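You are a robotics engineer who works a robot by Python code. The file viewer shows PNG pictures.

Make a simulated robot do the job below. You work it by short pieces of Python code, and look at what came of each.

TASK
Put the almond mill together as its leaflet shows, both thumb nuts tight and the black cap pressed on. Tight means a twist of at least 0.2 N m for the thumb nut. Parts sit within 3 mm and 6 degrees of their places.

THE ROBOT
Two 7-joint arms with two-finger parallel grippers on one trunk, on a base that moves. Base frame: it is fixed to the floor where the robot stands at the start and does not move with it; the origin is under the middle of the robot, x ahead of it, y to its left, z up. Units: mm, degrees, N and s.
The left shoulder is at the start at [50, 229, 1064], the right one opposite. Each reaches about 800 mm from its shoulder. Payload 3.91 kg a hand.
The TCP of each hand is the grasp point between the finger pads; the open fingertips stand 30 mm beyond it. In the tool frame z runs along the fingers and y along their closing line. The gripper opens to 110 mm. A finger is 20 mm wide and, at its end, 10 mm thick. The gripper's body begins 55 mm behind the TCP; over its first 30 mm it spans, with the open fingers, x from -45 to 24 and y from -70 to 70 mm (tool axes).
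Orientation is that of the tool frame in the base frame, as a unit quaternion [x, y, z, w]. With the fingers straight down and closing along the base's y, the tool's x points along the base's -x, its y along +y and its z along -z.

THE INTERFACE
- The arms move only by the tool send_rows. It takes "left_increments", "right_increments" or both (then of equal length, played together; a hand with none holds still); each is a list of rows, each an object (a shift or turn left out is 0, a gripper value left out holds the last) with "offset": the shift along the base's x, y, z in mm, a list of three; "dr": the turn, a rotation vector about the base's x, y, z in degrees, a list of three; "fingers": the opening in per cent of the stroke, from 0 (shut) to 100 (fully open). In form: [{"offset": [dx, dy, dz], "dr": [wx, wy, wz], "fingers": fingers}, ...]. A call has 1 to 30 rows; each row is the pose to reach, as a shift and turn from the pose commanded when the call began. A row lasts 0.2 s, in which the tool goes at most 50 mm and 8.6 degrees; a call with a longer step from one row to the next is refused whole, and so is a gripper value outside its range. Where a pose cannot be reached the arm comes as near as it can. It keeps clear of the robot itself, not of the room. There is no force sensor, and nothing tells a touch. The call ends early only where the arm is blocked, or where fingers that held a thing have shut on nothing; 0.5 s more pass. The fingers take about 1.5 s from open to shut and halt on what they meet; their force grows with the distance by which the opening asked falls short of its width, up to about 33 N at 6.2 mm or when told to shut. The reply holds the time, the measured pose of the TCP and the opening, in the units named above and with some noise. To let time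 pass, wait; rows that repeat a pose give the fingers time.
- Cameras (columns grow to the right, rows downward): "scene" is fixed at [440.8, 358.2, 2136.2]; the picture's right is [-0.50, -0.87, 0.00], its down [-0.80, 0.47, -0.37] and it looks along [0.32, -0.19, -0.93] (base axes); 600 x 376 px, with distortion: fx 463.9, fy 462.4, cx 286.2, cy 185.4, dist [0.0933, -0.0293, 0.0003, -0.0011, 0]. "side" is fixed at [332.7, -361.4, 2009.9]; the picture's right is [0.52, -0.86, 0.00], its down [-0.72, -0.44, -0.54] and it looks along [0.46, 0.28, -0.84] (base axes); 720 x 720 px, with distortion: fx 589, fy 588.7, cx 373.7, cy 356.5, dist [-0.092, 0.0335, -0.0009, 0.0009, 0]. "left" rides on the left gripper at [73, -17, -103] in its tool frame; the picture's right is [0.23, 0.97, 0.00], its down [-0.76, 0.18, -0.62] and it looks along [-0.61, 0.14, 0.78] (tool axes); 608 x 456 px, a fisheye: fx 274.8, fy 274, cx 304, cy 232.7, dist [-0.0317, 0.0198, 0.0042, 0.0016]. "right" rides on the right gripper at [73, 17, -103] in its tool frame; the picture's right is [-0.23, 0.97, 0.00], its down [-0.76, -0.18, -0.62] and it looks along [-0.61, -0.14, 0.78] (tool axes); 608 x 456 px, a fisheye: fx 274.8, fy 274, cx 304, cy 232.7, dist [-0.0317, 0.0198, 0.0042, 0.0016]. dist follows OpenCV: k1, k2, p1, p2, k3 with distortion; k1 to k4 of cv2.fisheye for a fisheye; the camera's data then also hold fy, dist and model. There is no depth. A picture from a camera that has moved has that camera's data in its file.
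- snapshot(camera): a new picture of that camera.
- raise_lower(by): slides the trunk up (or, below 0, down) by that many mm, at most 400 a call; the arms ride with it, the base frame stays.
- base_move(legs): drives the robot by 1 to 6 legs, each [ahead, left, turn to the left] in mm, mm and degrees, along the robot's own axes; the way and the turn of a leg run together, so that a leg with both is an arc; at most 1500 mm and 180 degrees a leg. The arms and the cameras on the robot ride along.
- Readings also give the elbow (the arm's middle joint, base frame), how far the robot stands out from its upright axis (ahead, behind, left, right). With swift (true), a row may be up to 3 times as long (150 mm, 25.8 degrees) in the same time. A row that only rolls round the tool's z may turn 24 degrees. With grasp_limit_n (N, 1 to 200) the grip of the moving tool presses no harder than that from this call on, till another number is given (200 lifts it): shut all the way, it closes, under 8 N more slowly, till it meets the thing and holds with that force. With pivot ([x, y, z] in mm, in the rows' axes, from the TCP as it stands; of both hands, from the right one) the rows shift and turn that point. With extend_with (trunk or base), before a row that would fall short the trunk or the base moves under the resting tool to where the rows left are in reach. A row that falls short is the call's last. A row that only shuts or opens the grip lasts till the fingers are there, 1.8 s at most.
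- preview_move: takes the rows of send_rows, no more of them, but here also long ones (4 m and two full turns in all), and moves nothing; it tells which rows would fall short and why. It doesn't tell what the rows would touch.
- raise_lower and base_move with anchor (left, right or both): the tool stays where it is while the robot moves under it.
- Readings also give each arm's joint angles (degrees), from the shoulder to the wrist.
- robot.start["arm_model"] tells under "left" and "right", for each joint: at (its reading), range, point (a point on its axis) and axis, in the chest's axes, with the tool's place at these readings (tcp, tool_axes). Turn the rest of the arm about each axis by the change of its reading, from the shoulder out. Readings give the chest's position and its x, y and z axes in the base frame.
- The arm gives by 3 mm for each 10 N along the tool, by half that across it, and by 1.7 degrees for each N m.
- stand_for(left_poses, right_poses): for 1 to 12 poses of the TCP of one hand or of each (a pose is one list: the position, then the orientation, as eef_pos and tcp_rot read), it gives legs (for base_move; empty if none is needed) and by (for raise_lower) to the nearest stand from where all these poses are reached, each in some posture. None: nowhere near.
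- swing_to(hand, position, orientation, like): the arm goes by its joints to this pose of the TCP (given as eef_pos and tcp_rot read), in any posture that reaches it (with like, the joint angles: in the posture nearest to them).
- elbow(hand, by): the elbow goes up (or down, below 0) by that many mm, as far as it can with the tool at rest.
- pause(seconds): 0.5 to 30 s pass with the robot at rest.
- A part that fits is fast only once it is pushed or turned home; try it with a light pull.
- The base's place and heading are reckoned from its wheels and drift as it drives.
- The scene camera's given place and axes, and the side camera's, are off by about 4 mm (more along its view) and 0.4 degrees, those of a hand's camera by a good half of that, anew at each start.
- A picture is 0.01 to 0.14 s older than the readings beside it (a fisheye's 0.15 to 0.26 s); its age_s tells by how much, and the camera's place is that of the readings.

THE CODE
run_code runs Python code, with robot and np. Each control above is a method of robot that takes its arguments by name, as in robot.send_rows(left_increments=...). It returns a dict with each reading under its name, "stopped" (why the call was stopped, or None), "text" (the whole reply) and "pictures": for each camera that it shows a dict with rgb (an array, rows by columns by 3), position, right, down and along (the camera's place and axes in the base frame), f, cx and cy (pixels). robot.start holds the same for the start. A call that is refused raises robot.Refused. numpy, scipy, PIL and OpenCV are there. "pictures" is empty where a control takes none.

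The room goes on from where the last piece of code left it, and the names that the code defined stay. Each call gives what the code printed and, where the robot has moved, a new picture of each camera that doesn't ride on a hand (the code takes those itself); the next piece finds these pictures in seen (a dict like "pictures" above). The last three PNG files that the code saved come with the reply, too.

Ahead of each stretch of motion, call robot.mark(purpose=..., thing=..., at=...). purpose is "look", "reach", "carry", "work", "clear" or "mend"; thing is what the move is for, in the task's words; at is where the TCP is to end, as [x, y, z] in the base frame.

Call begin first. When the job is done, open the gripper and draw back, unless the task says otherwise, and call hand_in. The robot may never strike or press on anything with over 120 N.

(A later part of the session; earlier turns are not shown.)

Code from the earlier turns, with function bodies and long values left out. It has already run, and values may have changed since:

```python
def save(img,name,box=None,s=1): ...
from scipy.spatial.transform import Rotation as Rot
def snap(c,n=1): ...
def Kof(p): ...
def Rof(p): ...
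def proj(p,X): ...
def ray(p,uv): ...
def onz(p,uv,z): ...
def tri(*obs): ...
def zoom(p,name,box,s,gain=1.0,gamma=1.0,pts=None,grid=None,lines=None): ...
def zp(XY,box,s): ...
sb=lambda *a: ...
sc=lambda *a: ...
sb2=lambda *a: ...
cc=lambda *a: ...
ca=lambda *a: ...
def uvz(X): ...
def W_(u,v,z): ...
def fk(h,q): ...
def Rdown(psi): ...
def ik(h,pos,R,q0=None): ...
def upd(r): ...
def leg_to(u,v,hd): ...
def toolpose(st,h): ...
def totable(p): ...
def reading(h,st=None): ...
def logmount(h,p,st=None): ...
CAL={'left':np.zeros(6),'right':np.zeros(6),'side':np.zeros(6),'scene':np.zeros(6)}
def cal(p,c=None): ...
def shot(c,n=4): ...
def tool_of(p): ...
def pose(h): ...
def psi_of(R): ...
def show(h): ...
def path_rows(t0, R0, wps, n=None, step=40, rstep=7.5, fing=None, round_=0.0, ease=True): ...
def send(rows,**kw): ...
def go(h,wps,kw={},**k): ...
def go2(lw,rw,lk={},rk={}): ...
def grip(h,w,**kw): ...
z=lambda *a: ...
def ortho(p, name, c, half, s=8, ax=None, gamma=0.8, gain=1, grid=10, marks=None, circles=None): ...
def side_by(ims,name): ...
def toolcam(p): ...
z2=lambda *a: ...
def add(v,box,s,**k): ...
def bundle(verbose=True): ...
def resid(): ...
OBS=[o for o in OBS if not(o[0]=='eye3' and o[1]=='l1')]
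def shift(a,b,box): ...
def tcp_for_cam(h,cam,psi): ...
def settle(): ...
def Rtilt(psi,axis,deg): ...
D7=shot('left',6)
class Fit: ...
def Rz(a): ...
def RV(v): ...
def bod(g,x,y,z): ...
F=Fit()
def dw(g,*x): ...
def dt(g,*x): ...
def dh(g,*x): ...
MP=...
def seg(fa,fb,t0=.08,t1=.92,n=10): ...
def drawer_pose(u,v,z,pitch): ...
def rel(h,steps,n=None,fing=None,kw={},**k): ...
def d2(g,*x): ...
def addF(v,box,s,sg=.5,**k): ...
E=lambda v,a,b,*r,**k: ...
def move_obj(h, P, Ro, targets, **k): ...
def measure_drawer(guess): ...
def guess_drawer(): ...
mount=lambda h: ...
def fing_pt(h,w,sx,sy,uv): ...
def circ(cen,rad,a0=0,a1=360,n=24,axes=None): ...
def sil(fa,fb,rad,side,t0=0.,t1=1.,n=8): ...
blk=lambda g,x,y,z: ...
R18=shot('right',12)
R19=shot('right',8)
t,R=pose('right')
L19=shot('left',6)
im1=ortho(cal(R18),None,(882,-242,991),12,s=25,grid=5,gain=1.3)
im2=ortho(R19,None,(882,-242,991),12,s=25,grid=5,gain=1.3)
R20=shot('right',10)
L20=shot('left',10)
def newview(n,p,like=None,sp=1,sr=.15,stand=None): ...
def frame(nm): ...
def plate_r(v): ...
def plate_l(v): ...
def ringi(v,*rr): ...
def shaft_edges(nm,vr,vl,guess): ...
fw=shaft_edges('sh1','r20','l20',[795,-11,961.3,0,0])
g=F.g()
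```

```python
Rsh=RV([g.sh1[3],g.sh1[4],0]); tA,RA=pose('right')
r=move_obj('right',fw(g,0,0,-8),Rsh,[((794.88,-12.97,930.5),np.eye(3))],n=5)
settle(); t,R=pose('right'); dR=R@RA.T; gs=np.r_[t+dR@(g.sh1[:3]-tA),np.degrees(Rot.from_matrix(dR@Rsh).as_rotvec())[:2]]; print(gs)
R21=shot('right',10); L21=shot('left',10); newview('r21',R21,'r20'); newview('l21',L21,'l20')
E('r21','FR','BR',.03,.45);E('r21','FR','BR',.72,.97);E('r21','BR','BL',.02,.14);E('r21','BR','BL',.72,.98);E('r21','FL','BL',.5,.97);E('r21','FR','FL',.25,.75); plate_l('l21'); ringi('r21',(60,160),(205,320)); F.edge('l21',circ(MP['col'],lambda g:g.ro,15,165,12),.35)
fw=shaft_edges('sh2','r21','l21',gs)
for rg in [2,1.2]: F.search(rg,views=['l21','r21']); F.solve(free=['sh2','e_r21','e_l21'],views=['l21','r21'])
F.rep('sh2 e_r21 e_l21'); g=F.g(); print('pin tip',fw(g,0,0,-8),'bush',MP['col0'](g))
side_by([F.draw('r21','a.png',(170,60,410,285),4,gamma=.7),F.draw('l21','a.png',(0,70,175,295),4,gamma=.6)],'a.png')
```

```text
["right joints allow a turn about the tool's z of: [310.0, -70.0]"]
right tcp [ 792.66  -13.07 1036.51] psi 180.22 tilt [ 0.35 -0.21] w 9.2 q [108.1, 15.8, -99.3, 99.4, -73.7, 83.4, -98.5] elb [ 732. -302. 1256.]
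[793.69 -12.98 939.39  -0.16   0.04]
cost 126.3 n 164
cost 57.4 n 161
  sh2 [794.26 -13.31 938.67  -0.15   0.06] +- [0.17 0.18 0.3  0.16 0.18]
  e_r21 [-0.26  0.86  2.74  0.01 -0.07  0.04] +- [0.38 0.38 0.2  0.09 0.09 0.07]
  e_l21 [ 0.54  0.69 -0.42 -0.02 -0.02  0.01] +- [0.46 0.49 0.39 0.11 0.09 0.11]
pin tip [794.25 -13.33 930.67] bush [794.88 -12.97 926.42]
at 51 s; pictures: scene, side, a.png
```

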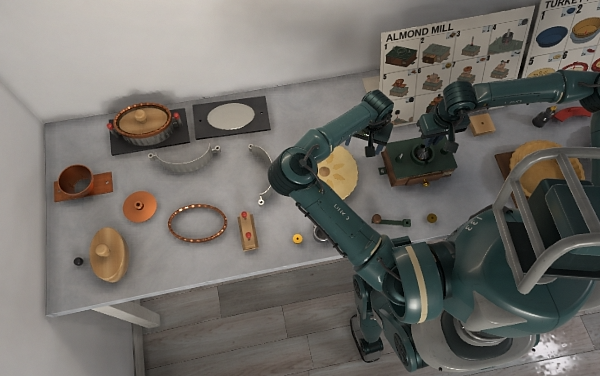

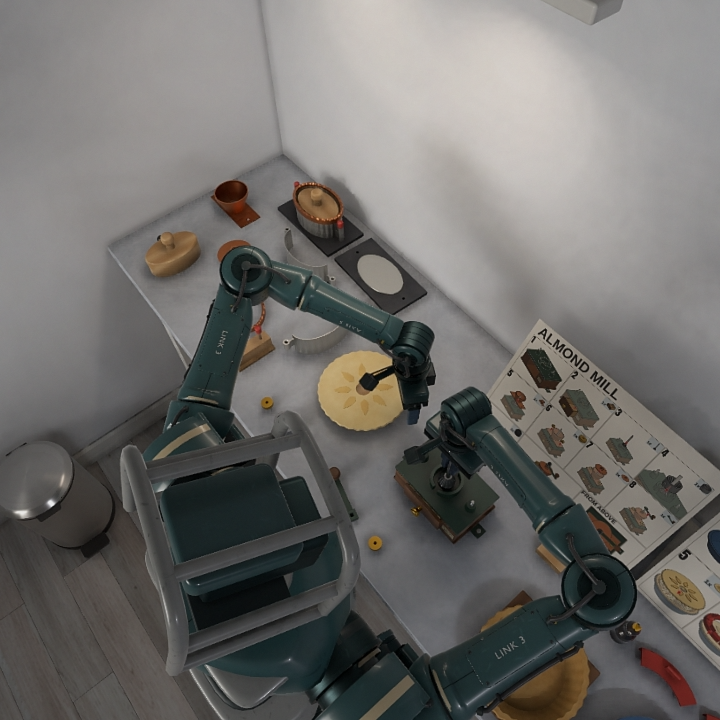

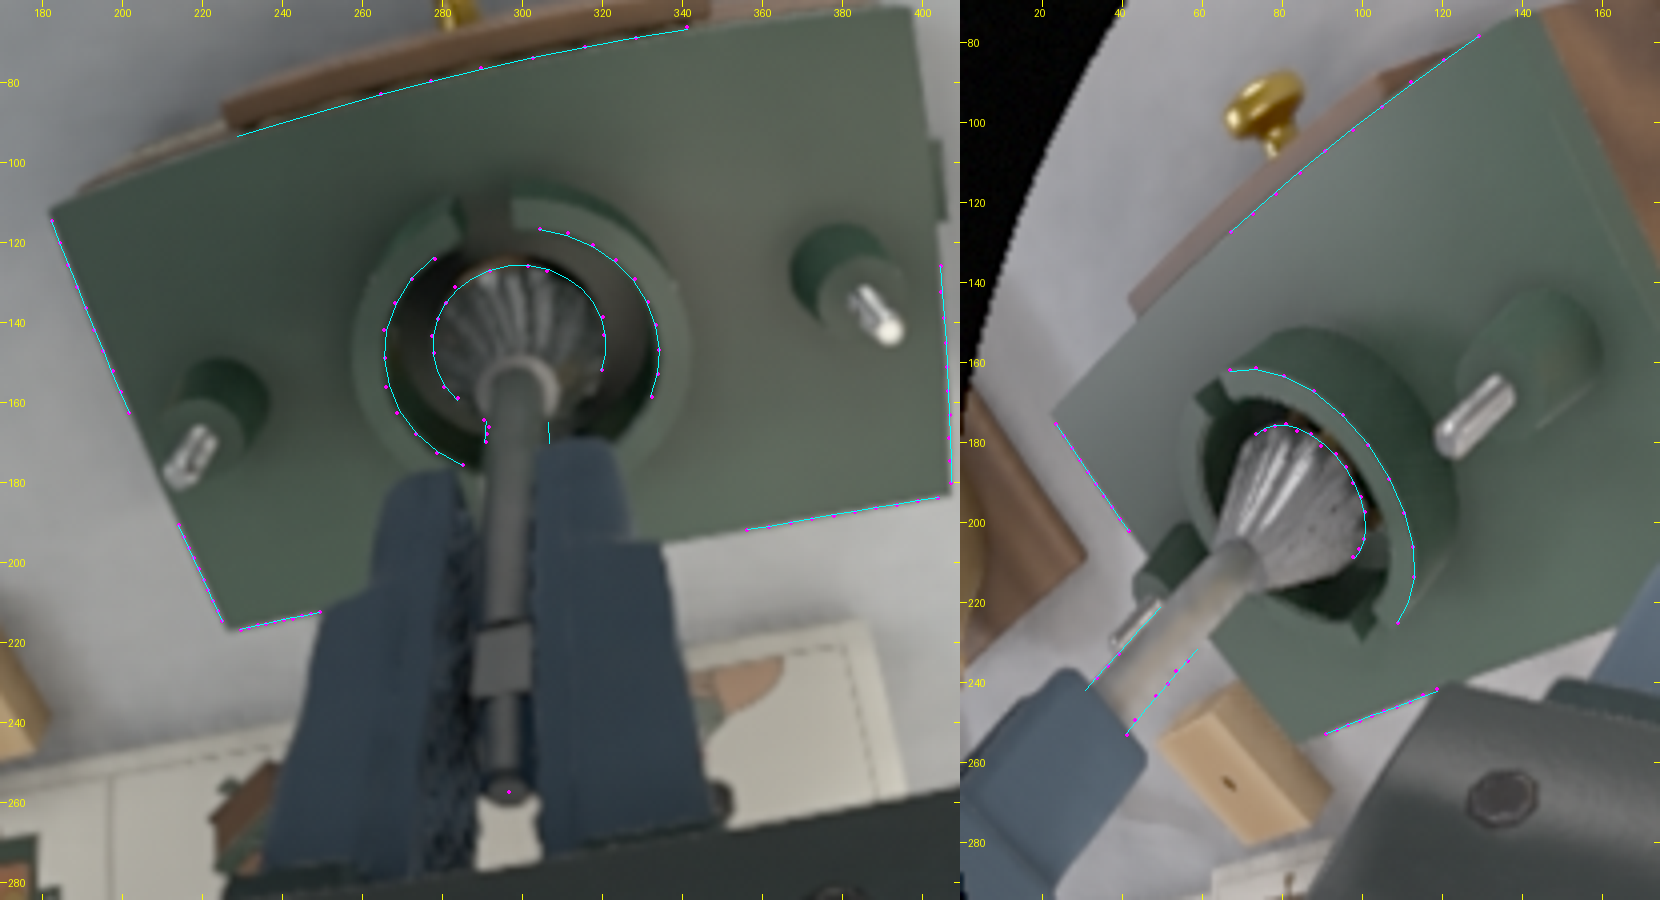

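```python
tA,RA=pose('right'); Rsh=RV([g.sh2[3],g.sh2[4],0])
r=rel('right',[(.6,.35,-3),(.6,.35,-13)],n=5)
settle(); t,R=pose('right'); dR=R@RA.T; gs=np.r_[t+dR@(g.sh2[:3]-tA),np.degrees(Rot.from_matrix(dR@Rsh).as_rotvec())[:2]]; print(gs)
R22=shot('right',10); L22=shot('left',10); newview('r22',R22,'r21'); newview('l22',L22,'l21'); v='r22'
E(v,'FR','BR',.03,.45);E(v,'FR','BR',.72,.97);E(v,'BR','BL',.02,.12);E(v,'BR','BL',.74,.98);E(v,'FL','BL',.5,.97);E(v,'FR','FL',.25,.75); plate_l('l22'); ringi(v,(70,160),(205,300)); F.edge('l22',circ(MP['col'],lambda g:g.ro,15,165,12),.35)
fw=shaft_edges('sh3','r22','l22',gs)
for rg in [1.5,1.2]: F.search(rg,views=['l22','r22']); F.solve(free=['sh3','e_r22','e_l22'],views=['l22','r22'])
F.rep('sh3 e_r22 e_l22'); g=F.g()
side_by([F.draw('r22','a.png',(170,60,410,285),4,gamma=.7),F.draw('l22','a.png',(0,70,175,295),4,gamma=.6)],'a.png')
```

```text
["right joints allow a turn about the tool's z of: [300.0, -70.0]"]
right tcp [ 793.71  -14.2  1024.4 ] psi 180.27 tilt [ 0.53 -0.08] w 9.2 q [107.0, 15.9, -100.1, 100.1, -75.2, 82.1, -98.1] elb [ 732. -306. 1250.]
[795.74 -14.17 926.39  -0.11  -0.2 ]
cost 66.9 n 157
cost 41.1 n 157
  sh3 [795.17 -13.56 927.43  -0.16  -0.53] +- [0.19 0.15 0.4  0.15 0.2 ]
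  e_r22 [ 0.14  0.68  1.93 -0.08 -0.13 -0.03] +- [0.34 0.38 0.17 0.1  0.09 0.06]
  e_l22 [ 0.51  0.73 -0.43 -0.02 -0.02  0.02] +- [0.47 0.51 0.39 0.11 0.09 0.11]
at 53 s; pictures: scene, side, a.png
```

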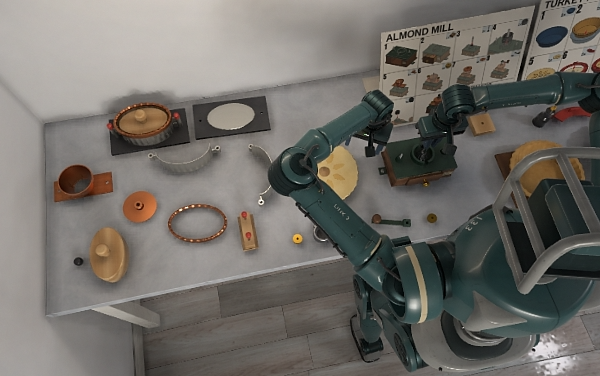

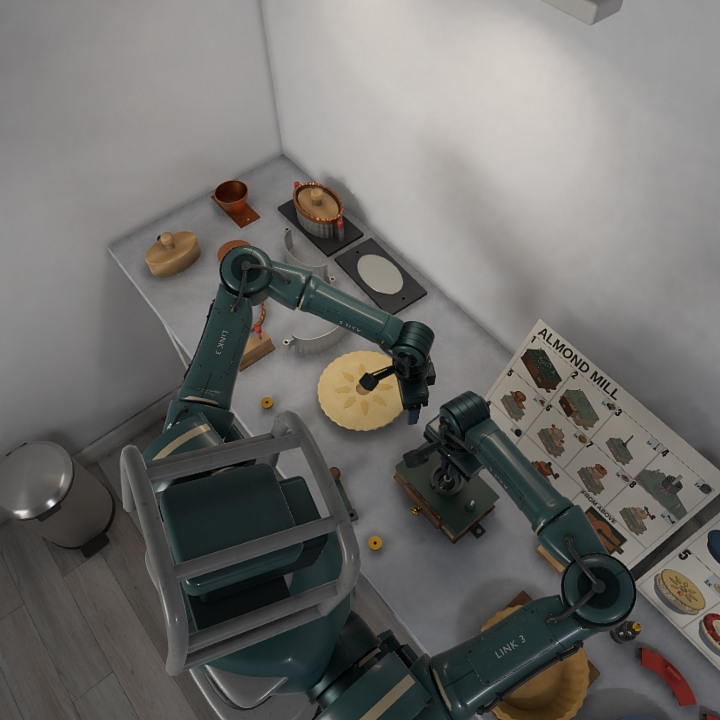

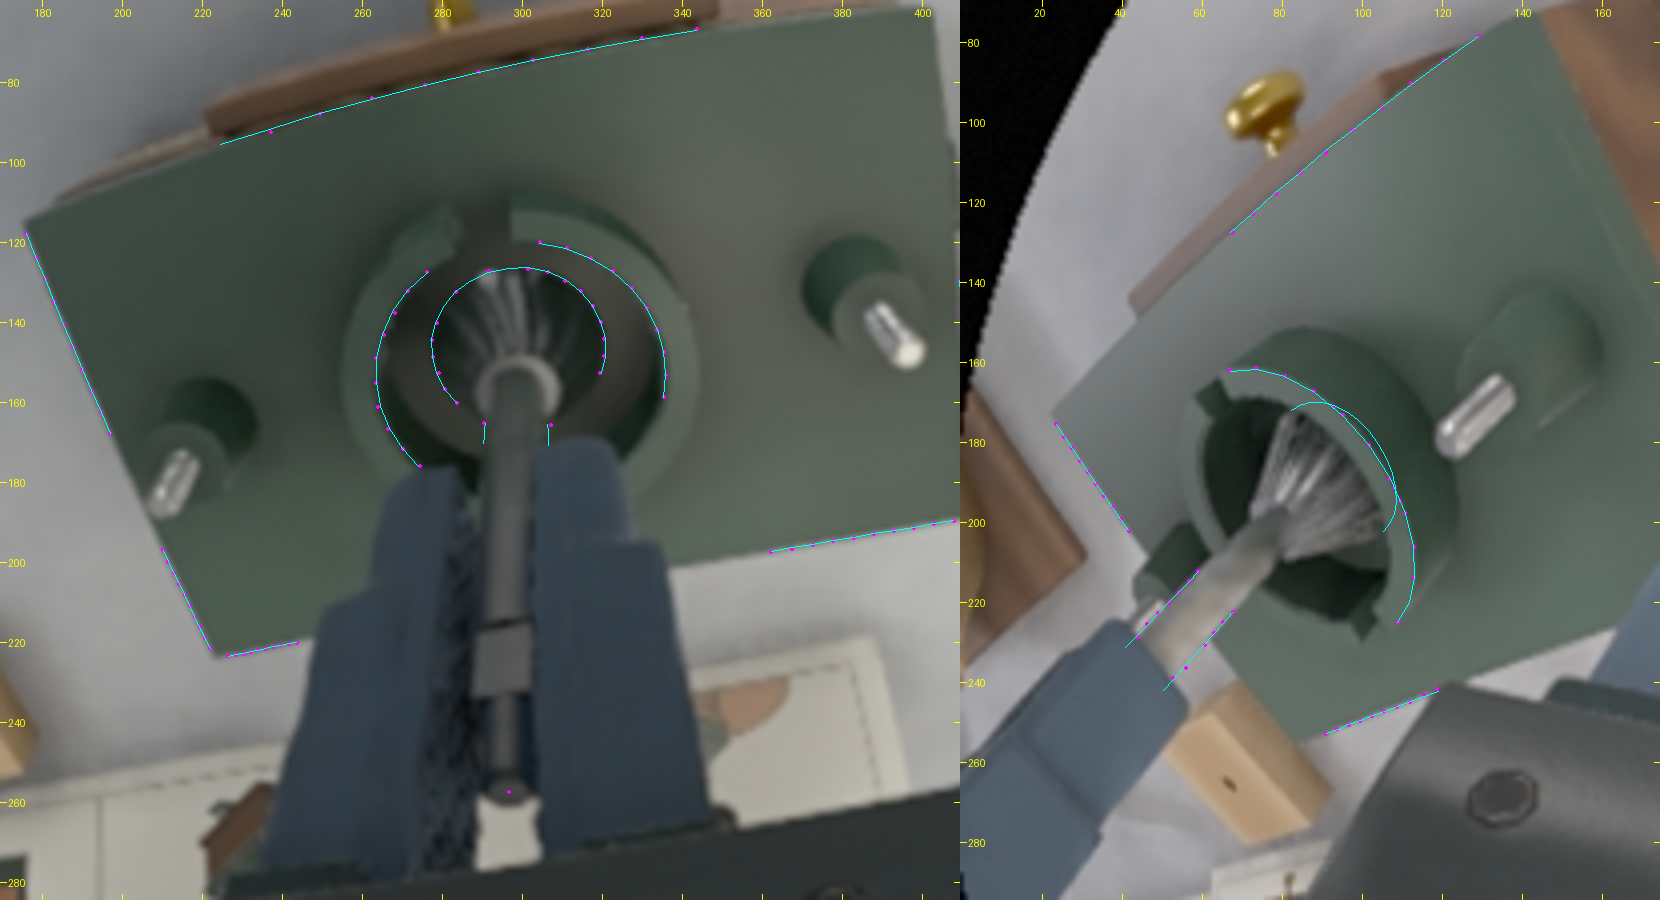

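```python
r=rel('right',[(.5,.6,-2)],n=2)
robot.mark(purpose='clear',thing='shaft with the grinding cone',at=W_(*tcp_for_cam('right',(765,-205,1095),208)).tolist())
r=grip('right',45)
R23=shot('right',6); L23=shot('left',6)
side_by([zoom(R23,'a.png',(170,60,410,285),4,gamma=.7),zoom(L23,'a.png',(0,70,175,295),4,gamma=.6)],'a.png')
zr=876
for n,a,b in [('sc',cc(188,780),cc(270,857))]:
    A,B_=onz(F.cam(n),a,zr),onz(F.cam(n),b,zr); print(A,B_,np.degrees(np.arctan2(*(B_-A)[1::-1]))%360)
print(F.v['p_ring'],F.v['p_nut2'])
side_by([ortho(F.cam(n),None,(638,308,878),45,s=5,gamma=.7) for n in ['sc','si','l0']],'b.png')
zoom(D7,'c.png',(540,195,608,275),10,gamma=.8)
```

```text
["right joints allow a turn about the tool's z of: [300.0, -70.0]"]
right tcp [ 794.72  -12.99 1023.39] psi 180.37 tilt [ 0.38 -0.35] w 9.2 q [106.9, 15.4, -100.1, 99.4, -75.1, 82.5, -98.3] elb [ 735. -305. 1249.]
["right joints allow a turn about the tool's z of: [300.0, -70.0]"]
right tcp [ 795.54  -13.25 1020.94] psi 180.25 tilt [0.44 0.08] w 45.3 q [106.6, 15.8, -100.3, 99.7, -75.5, 81.8, -98.3] elb [ 732. -307. 1248.]
[659.06 326.74 876.  ] [611.62 294.77 876.  ] 213.97727097673626
[637.11 308.76 887.46] [634.57 379.7  874.  ]
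at 55 s; pictures: scene, side, a.png, b.png, c.png
```

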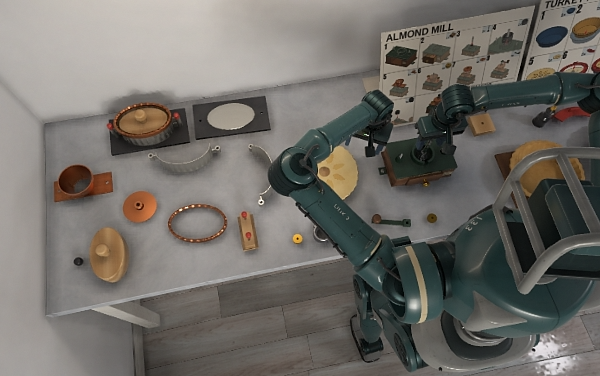

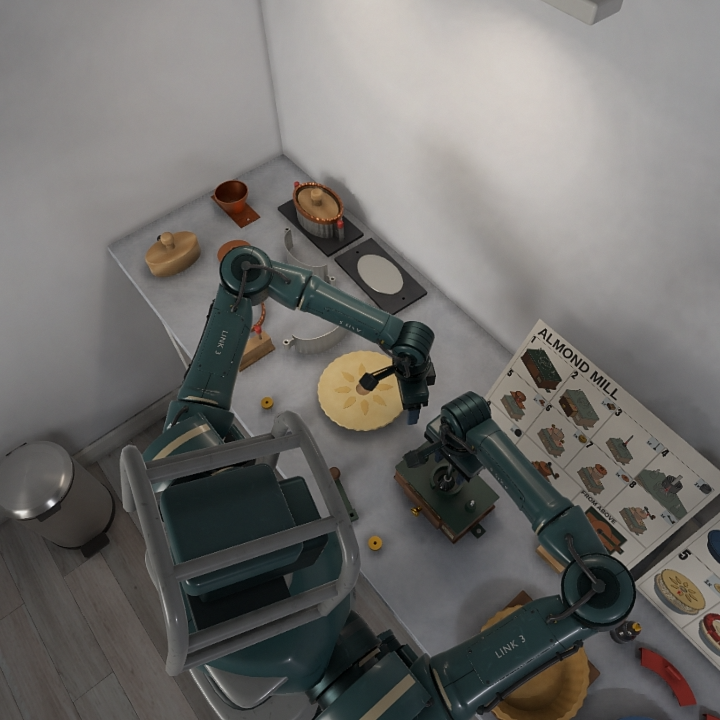

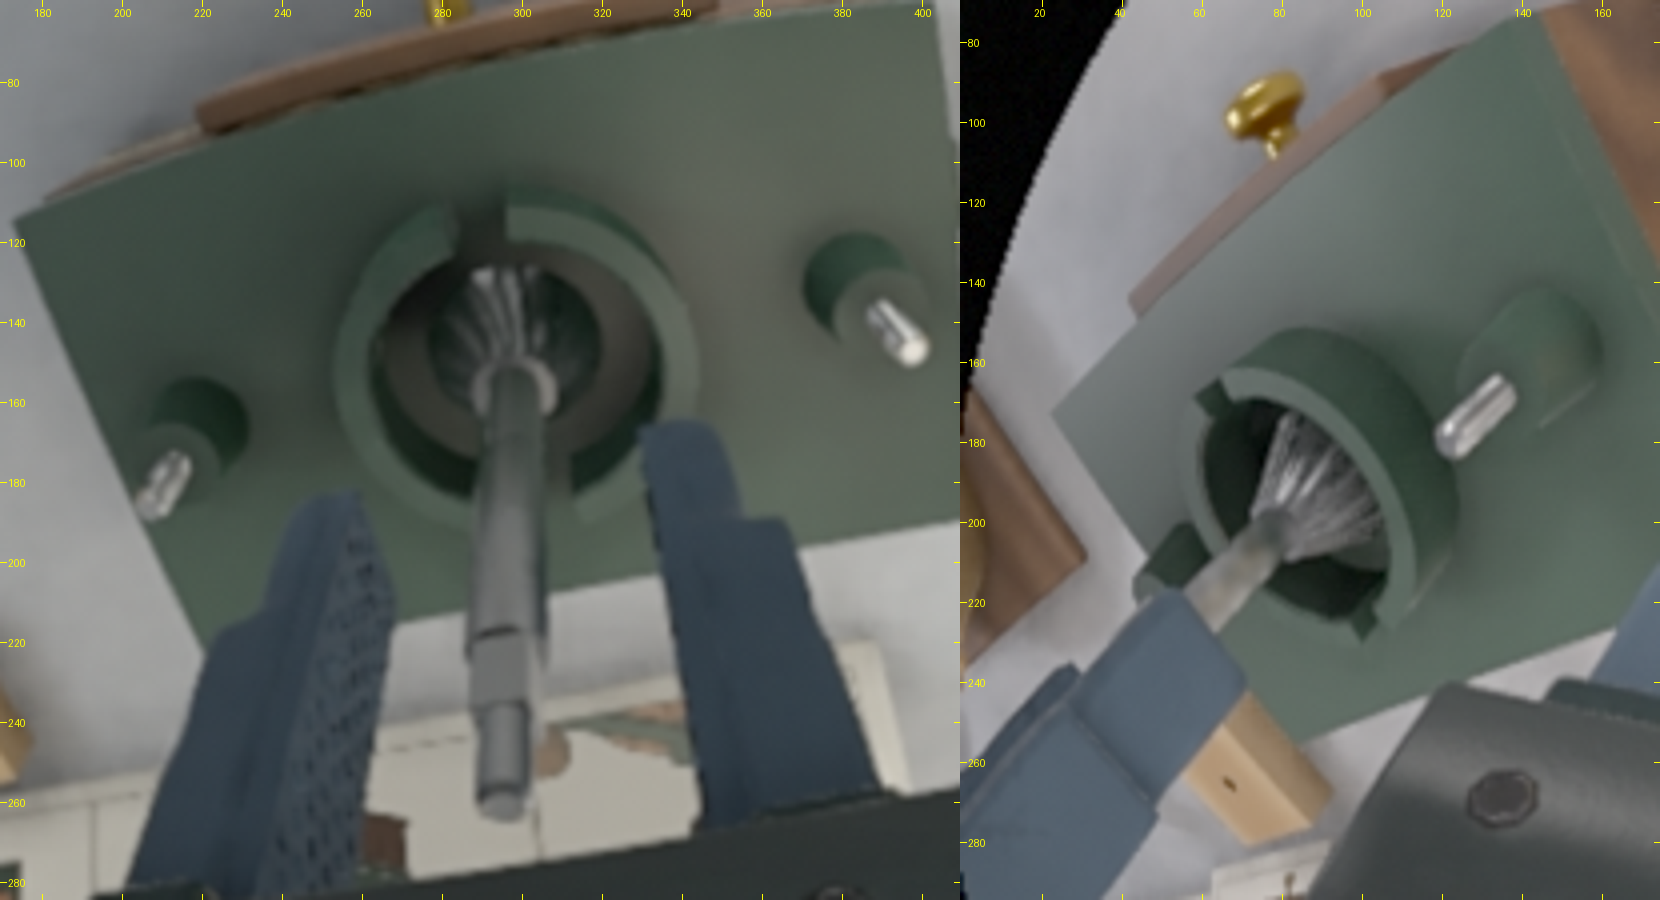

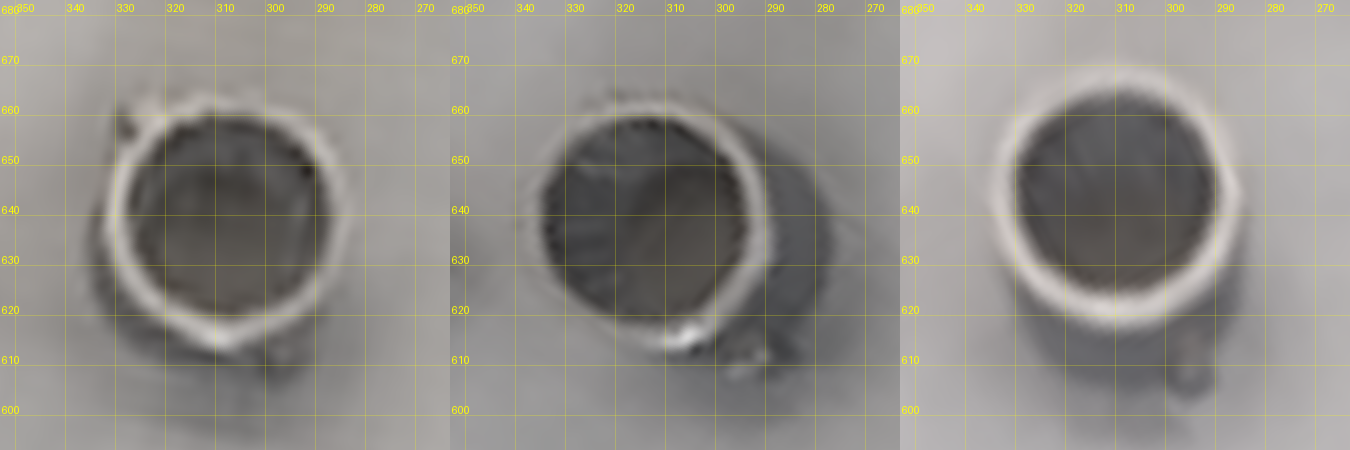

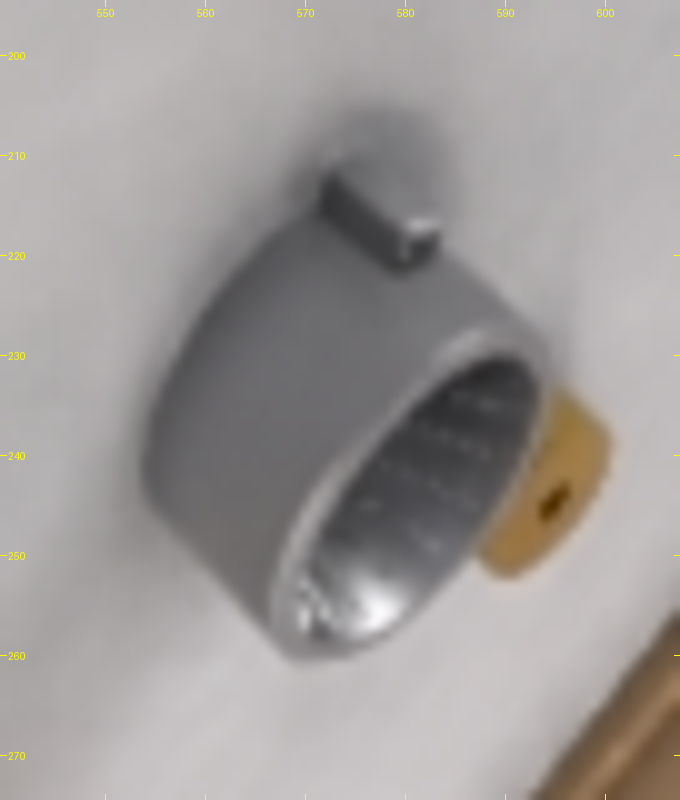

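```python
for h in CAL: CAL[h]=F.v['c_'+h].copy()
def Rlean(psi,al): return Rdown(psi)@RV([0,al,0])
def at(P,R,pt): return (np.array(P,float)-R@np.array(pt,float),R)
tr=tcp_for_cam('right',(762,-205,1095),208)
rw=[((796,-14,1098),180),((815,-110,1095),195),(tr,208)]
lw=[at((637,309,930),Rlean(213,28),(-6,0,30))]
print(robot.preview_move(left_increments=path_rows(*pose('left'),lw))['text'],robot.preview_move(right_increments=path_rows(*pose('right'),rw))['text'])
robot.mark(purpose='reach',thing='burr ring',at=W_(*at((637,309,879),Rlean(213,28),(-6,0,30))[0]).tolist())
r=go2(lw,rw,dict(fing=68),dict(round_=.45))
settle(); L24=shot('left',10); R24=shot('right',10)
zoom(L24,'a.png',(200,20,440,230),5,gamma=.8); zoom(R24,'b.png',(0,0,608,456),2,gamma=.7)
```

```text
every row is in reach every row is in reach
["left joints allow a turn about the tool's z of: [60.0, -280.0]", "right joints allow a turn about the tool's z of: [320.0, -20.0]"]
left tcp [644.94 311.42 959.35] psi 213.04 tilt [-22.08 -14.83] w 68.2 q [113.8, 86.8, -122.1, 124.5, -67.6, 91.9, -111.2] elb [ 468.  523. 1167.]
right tcp [ 833.13 -186.83  990.19] psi 207.78 tilt [0.07 0.01] w 45.3 q [100.9, 44.0, -100.8, 106.6, -83.3, 84.7, -145.7] elb [ 676. -445. 1208.]
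at 58 s; pictures: scene, side, a.png, b.png
```

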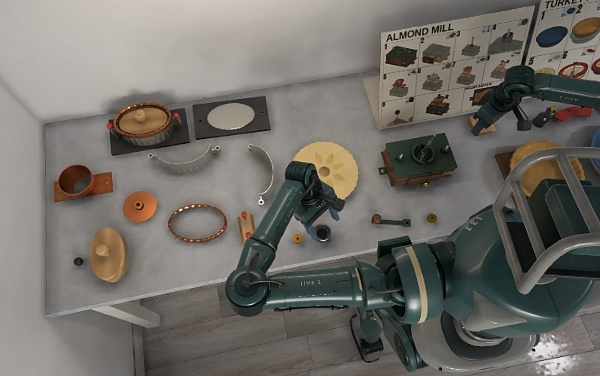

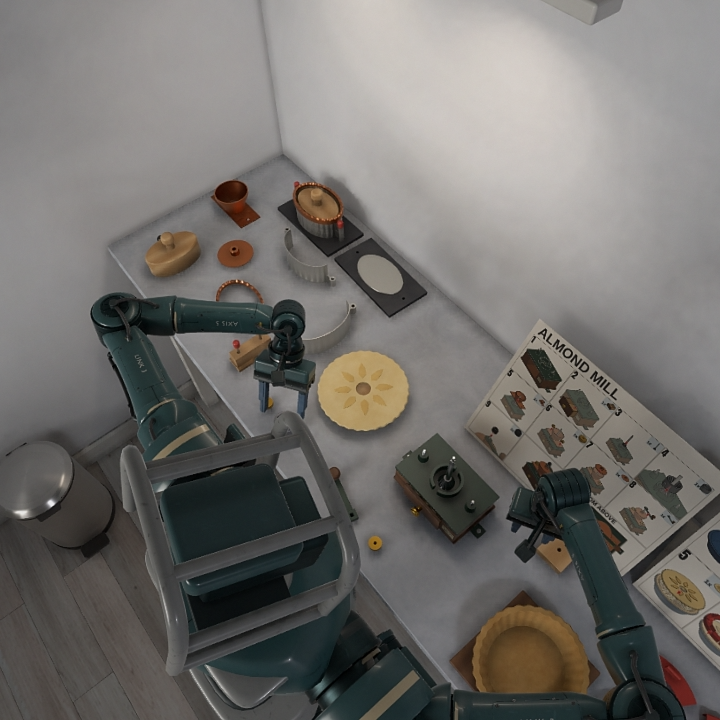

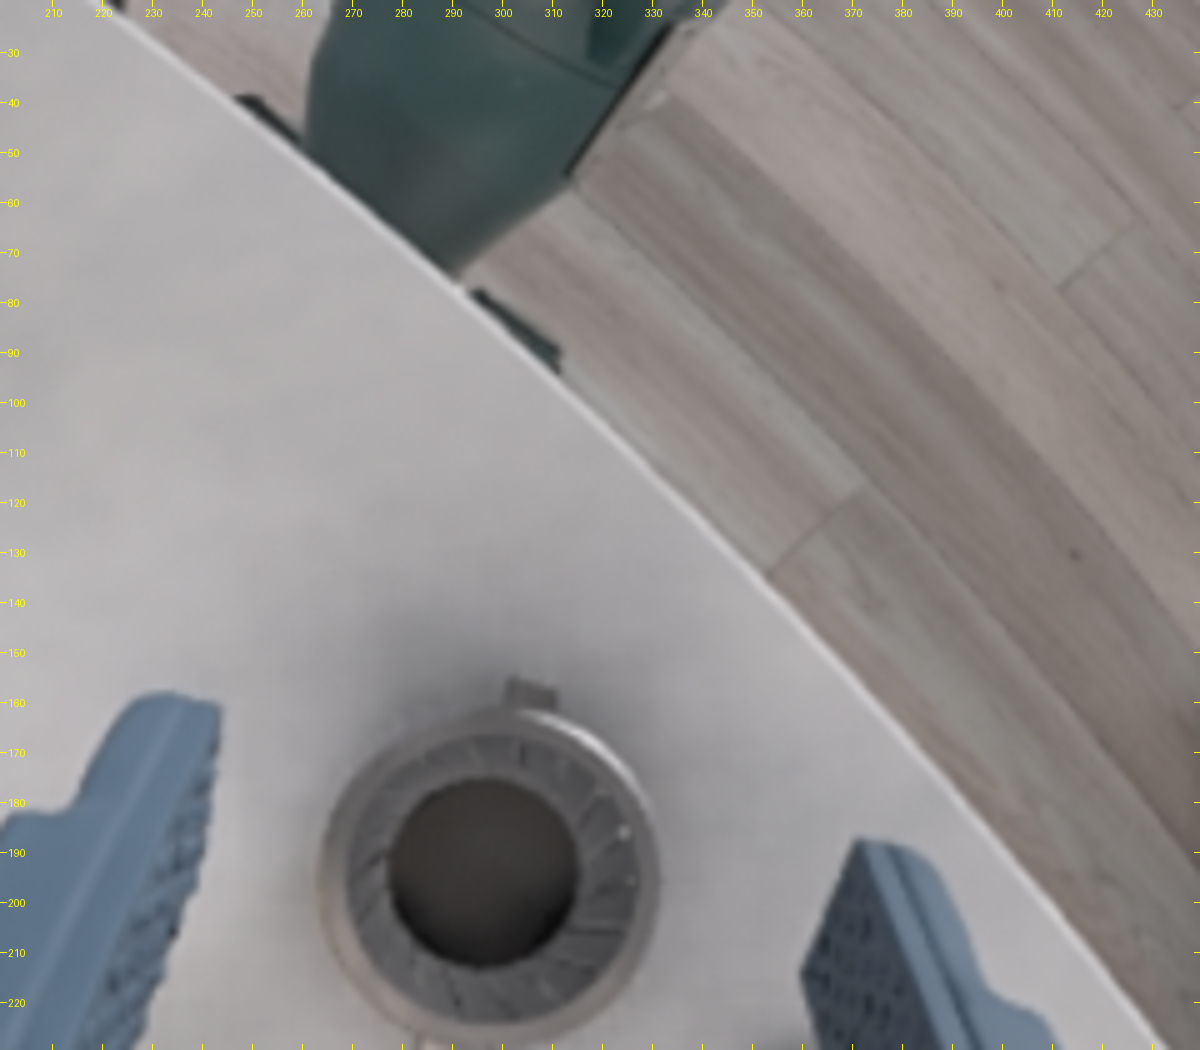

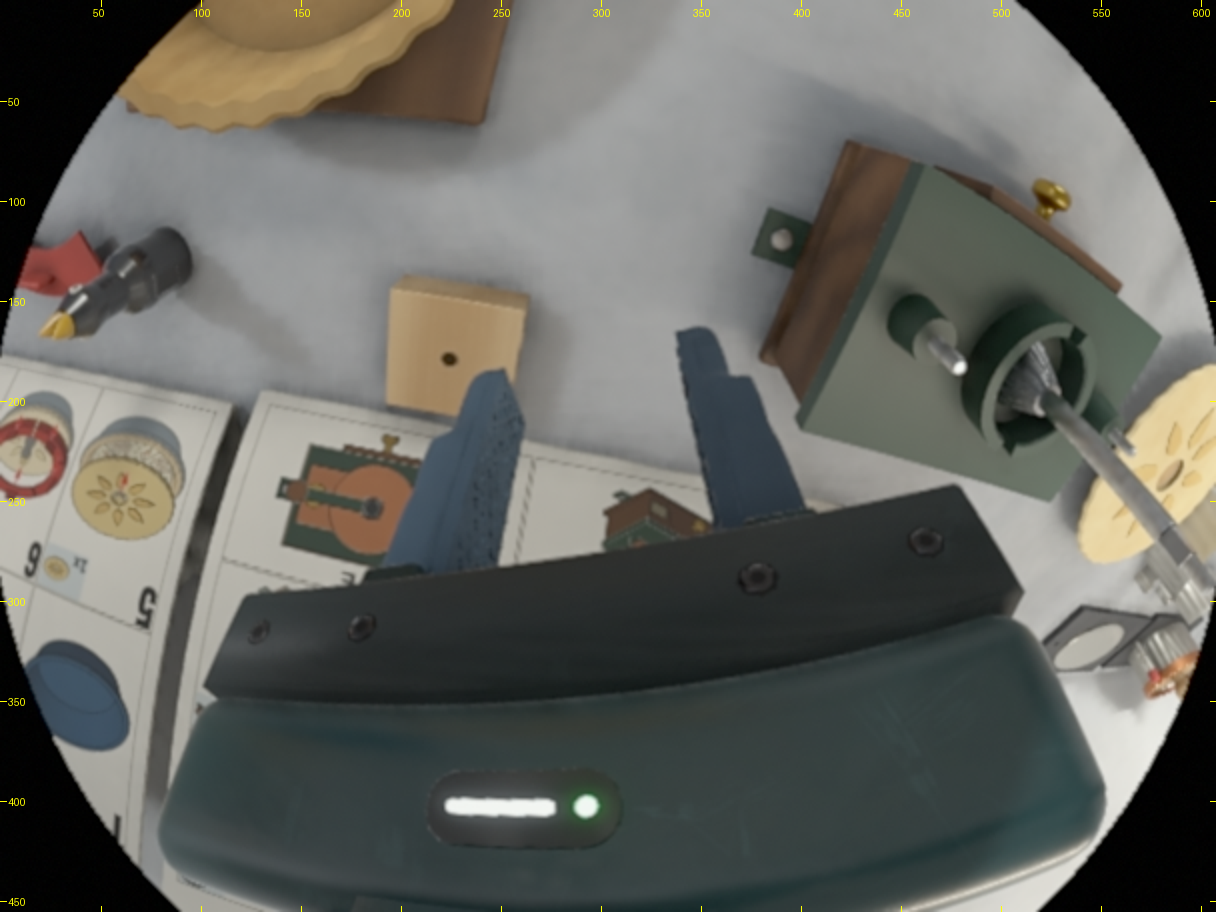

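```python
newview('l24',L24); newview('r24',R24)
F.par(rg0=([637,309,213],5),Rr=(25,1),Hr=(27,3),Rin=(21,2),Rlo=(17,2),Ll=(30.5,2),Wl=(3.5,1),Hl=(15,3))
rg0=lambda g,*x: np.r_[g.rg0[:2],g.body[2]]+Rz(g.rg0[2])@np.array(x,float)
c=F.cam('l24'); print(onz(c,zp((489,878),(200,20),5),889),onz(c,zp((533,683),(200,20),5),877))
F.v['rg0'][:2]=onz(c,zp((489,878),(200,20),5),889)[:2]
F.edge('l24',circ(lambda g:rg0(g,0,0,g.Hr),lambda g:g.Rr,0,345,24),.35); F.edge('l24',circ(lambda g:rg0(g,0,0,g.Hr),lambda g:g.Rin,0,345,24),.35)
F.pt('d7',lambda g:rg0(g,0,0,g.Hr),zp((418,498),(540,195),10),.7,'rt'); F.pt('d7',lambda g:rg0(g,g.Ll,g.Wl,0),zp((328,168),(540,195),10),.8,'rl'); F.pt('d7',lambda g:rg0(g,g.Ll,g.Wl,g.Hl),zp((404,225),(540,195),10),.8,'rl')
F.pt('l24',lambda g:rg0(g,g.Ll,g.Wl,g.Hl),zp((508,676),(200,20),5),.5,'rl');F.pt('l24',lambda g:rg0(g,g.Ll,-g.Wl,g.Hl),zp((559,688),(200,20),5),.5,'rl')
for n,v,uv in OBS:
    if n=='ring': F.pt(v,lambda g:rg0(g,0,0,g.Hr),uv,.5,'rt')
addF('r24',(0,0),2,.7,FR=(925,164),FL=(1163,337),BL=(1052,501),BR=(804,429),tabR=(781,239),bodyFRbot=(847,140),board=(483,124),leafR=(263,390))
F.solve()
F.edge('d7',circ(lambda g:rg0(g,0,0,0),lambda g:g.Rr,235,350,10),.35);F.edge('d7',circ(lambda g:rg0(g,0,0,g.Hr),lambda g:g.Rin,100,300,12),.35)
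def plate_ro(v): E(v,'FR','FL',.12,.97);E(v,'FL','BL',.03,.3);E(v,'BR','BL',.03,.95);E(v,'FR','BR',.1,.9)
plate_ro('r24'); F.edge('r24',circ(MP['col'],lambda g:g.ro,195,345,12),.35); ringi('r24',(200,250),(110,160))
for rg in [2,1.2]: F.search(rg,views=['l24','d7','r24']); F.solve()
F.rep('c_left c_right body rg0 Rr Hr Rin Ll Wl Hl e_l24 e_r24')
side_by([ortho(F.cam('l24'),None,(637,309,877),42,s=9,gamma=.9),F.draw('d7','a.png',(540,195,608,275),9)],'a.png')
ortho(F.cam('r22'),'b.png',(795,-13,943.8),40,s=10,gamma=.6,grid=5)
```

```text
[639.04 307.78 889.  ] [613.21 292.76 877.  ]
cost 518.8 n 1723
cost 572.5 n 1862
cost 555.7 n 1862
  c_left [-1.03 -0.25  2.62 -0.06  0.   -0.01] +- [0.37 0.43 0.67 0.08 0.07 0.06]
  c_right [ 2.29 -1.24  0.93 -0.   -0.4   0.  ] +- [0.39 0.46 0.72 0.08 0.07 0.07]
  body [794.8  -12.85 861.73   0.25] +- [0.38 0.34 0.74 0.08]
  rg0 [637.3  308.38 210.88] +- [0.62 0.7  0.59]
  Rr [24.82] +- [0.18]
  Hr [27.33] +- [0.34]
  Rin [20.83] +- [0.15]
  Ll [30.56] +- [0.33]
  Wl [3.88] +- [0.26]
  Hl [13.84] +- [1.12]
  e_l24 [ 0.72 -0.94 -0.06 -0.07 -0.06 -0.02] +- [0.66 0.7  0.9  0.14 0.14 0.15]
  e_r24 [ 0.24  0.34 -0.13  0.06  0.06  0.03] +- [0.4  0.48 0.45 0.11 0.09 0.08]
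at 58 s; pictures: a.png, b.png
```

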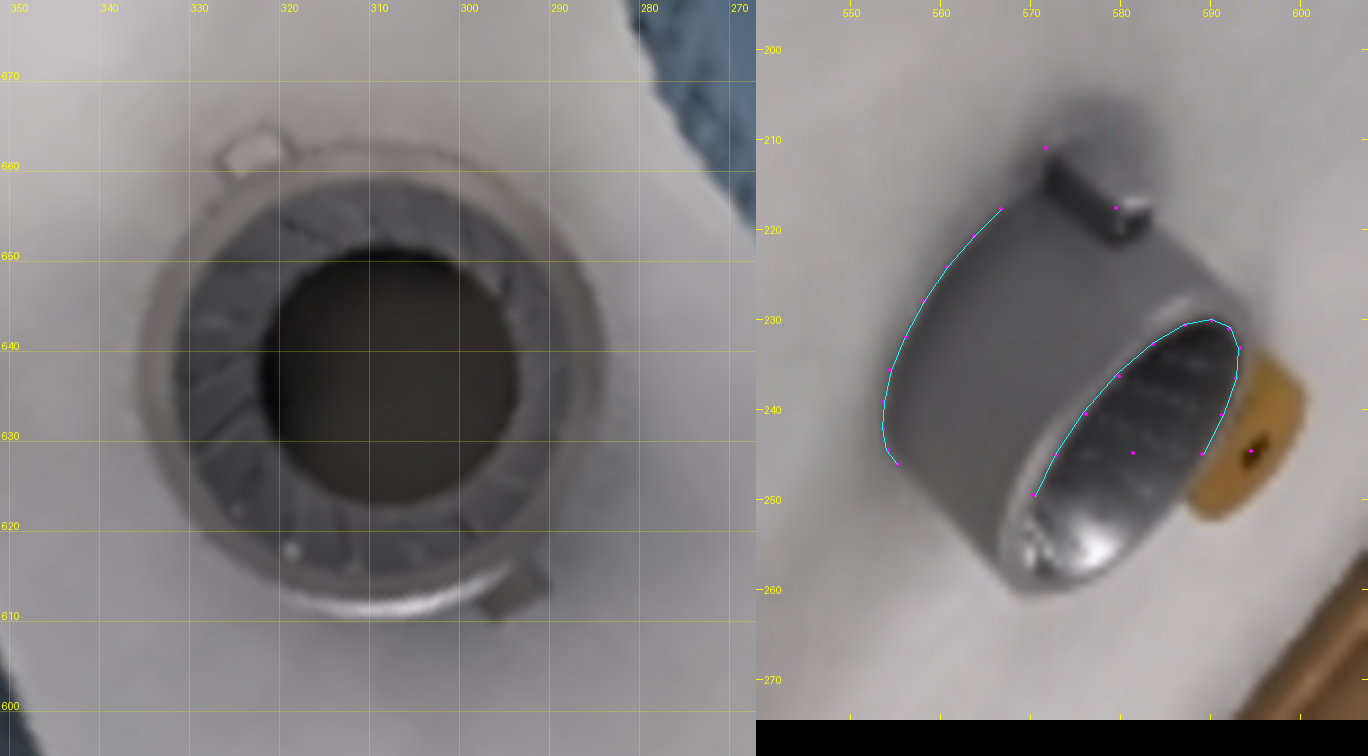

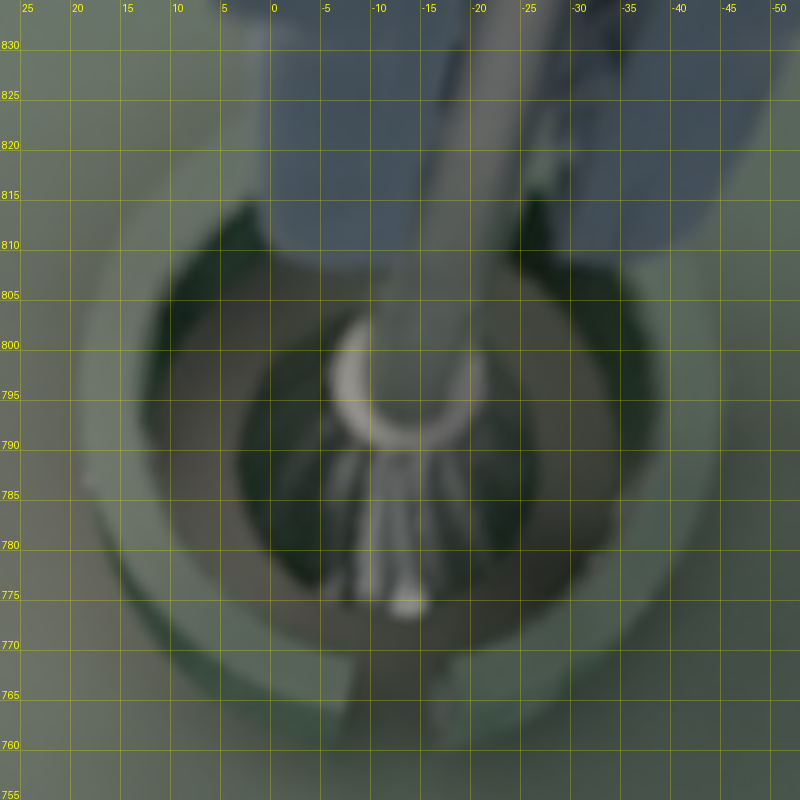

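```python
def tool_fit(n):
    c=F.cam(n); ct=F.cam('t'+c['name']); R=Rof(c).T@Rof(ct); return c['position']-R@ct['position'],R
def go_fit(n,wps,kw={},**k):
    # waypoints in the fitted frame; view n ties that frame to the readings
    h=F.views[n][0]['name']; tf,Rf=tool_fit(n); t0,R0=tool_of(F.views[n][0]); t,R=pose(h)
    return send({h:path_rows(t+tf-t0,Rf@R0.T@R,wps,**k)},**kw)
print(tool_fit('l24')[0],pose('left')[0])
g=F.g(); RL=Rlean(210.4,28)
r=go_fit('l24',[at((g.rg0[0],g.rg0[1],905),RL,(-6,0,30)),at((g.rg0[0],g.rg0[1],880),RL,(-6,0,30))],step=18)
settle(); L25=shot('left',8); newview('l25',L25,'l24')
F.edge('l25',circ(lambda g:rg0(g,0,0,g.Hr),lambda g:g.Rr,0,345,24),.35); F.edge('l25',circ(lambda g:rg0(g,0,0,g.Hr),lambda g:g.Rin,0,345,24),.35)
for rg in [3,1.2]: F.search(rg,views=['l25']); F.solve(free=['e_l25'],views=['l25'])
t,R=tool_fit('l25'); print(t+R@[-6,0,30],F.v['e_l25'])
F.draw('l25','a.png',(200,110,440,290),4.5,gamma=.8)
```

```text
[643.77 311.54 959.24] [645.06 311.31 959.26]
["left joints allow a turn about the tool's z of: [50.0, -290.0]"]
left tcp [646.34 313.5  909.31] psi 210.28 tilt [-23.46 -13.6 ] w 68.2 q [106.5, 83.0, -125.4, 121.4, -72.3, 84.5, -116.6] elb [ 491.  521. 1168.]
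cost 33.1 n 41
cost 11.8 n 36
[637.88 309.62 880.35] [ 0.59 -0.43 -0.08 -0.02 -0.04 -0.01]
at 60 s; pictures: scene, side, a.png
```

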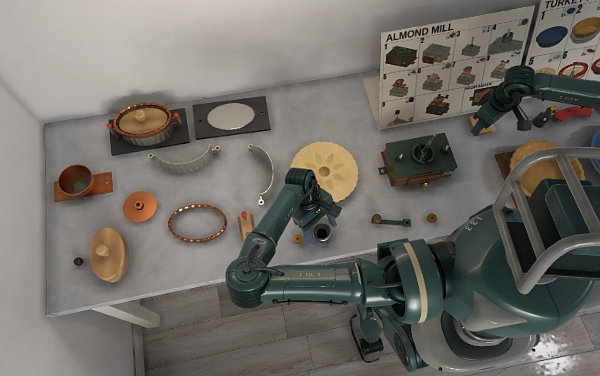

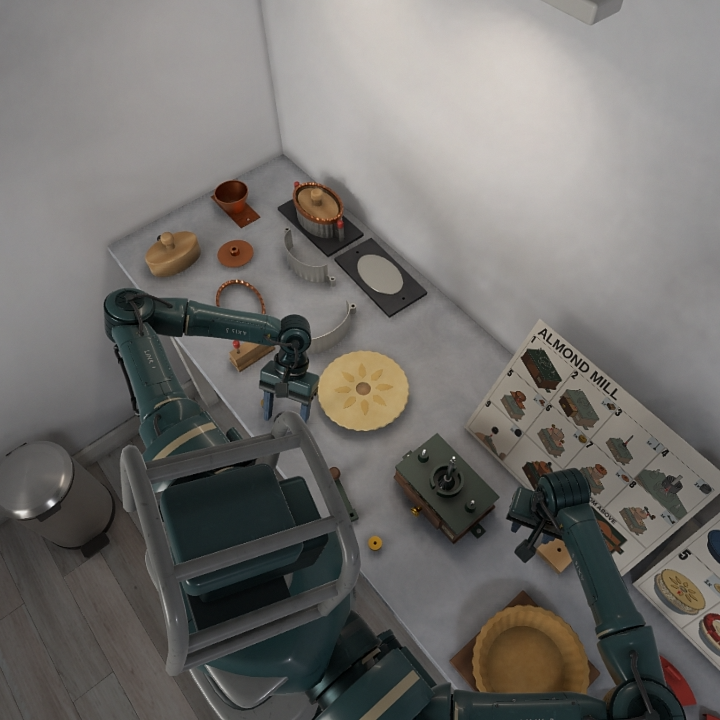

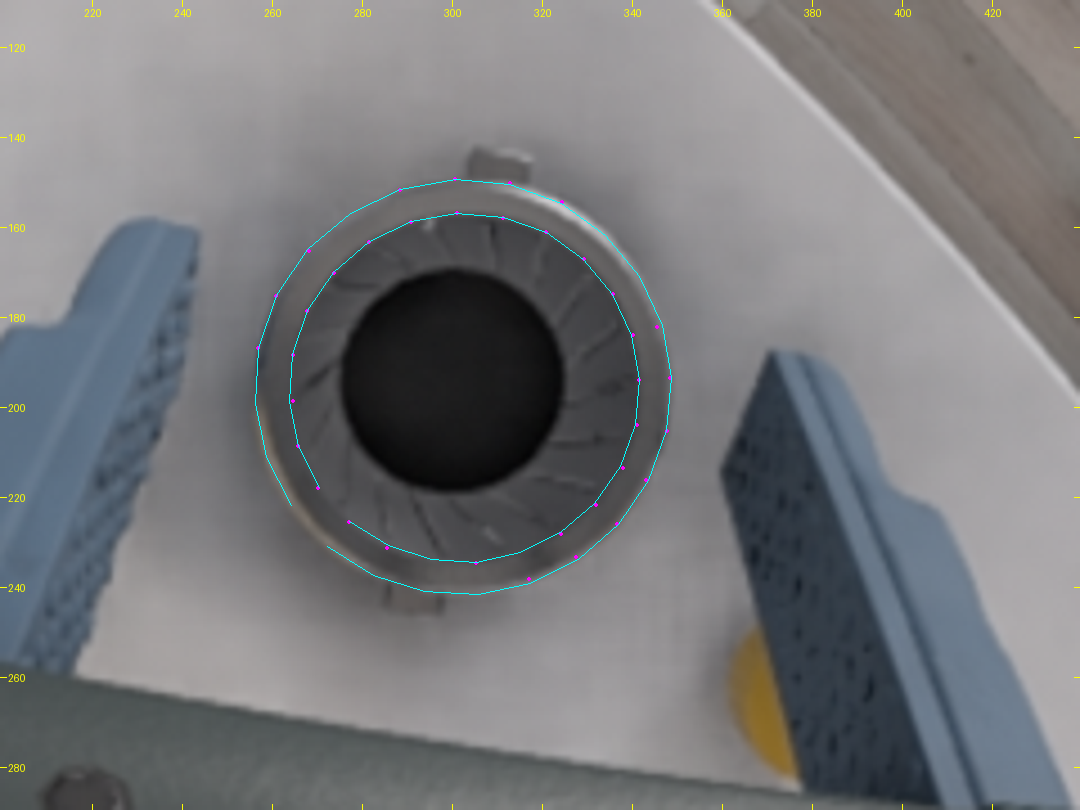

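```python
r=grip('left',0)
L26=shot('left',8)
RM=Rlean(180.25,28); CP=(-4.8,0,30); mc=F.v['body'][:2]
wps=[at((640,305,960),RL,CP),at((735,130,1085),Rlean(192,28),CP),at((mc[0],mc[1],1088),RM,CP)]
print(robot.preview_move(left_increments=path_rows(*pose('left'),wps))['text'])
robot.mark(purpose='carry',thing='burr ring',at=W_(*at((mc[0],mc[1],948),RM,CP)[0]).tolist())
r=go_fit('l25',wps,round_=.8)
settle(); L27=shot('left',8); R27=shot('right',6)
side_by([zoom(L26,'a.png',(200,110,410,290),4,gamma=.8),zoom(L27,'a.png',(200,110,410,290),4,gamma=.8)],'a.png')
```

```text
["left joints allow a turn about the tool's z of: [50.0, -290.0]"]
left tcp [646.26 313.45 909.6 ] psi 210.24 tilt [-23.41 -13.63] w 49.6 q [106.5, 83.1, -125.4, 121.4, -72.3, 84.5, -116.6] elb [ 486.  523. 1169.]
every row is in reach
["left joints allow a turn about the tool's z of: [60.0, -310.0]"]
left tcp [ 803.4   -14.73 1118.87] psi 180.35 tilt [-26.89  -0.13] w 49.6 q [111.8, 6.7, -101.1, 68.6, -42.3, 104.2, -117.2] elb [ 726.  235. 1277.]
at 65 s; pictures: scene, side, a.png
```

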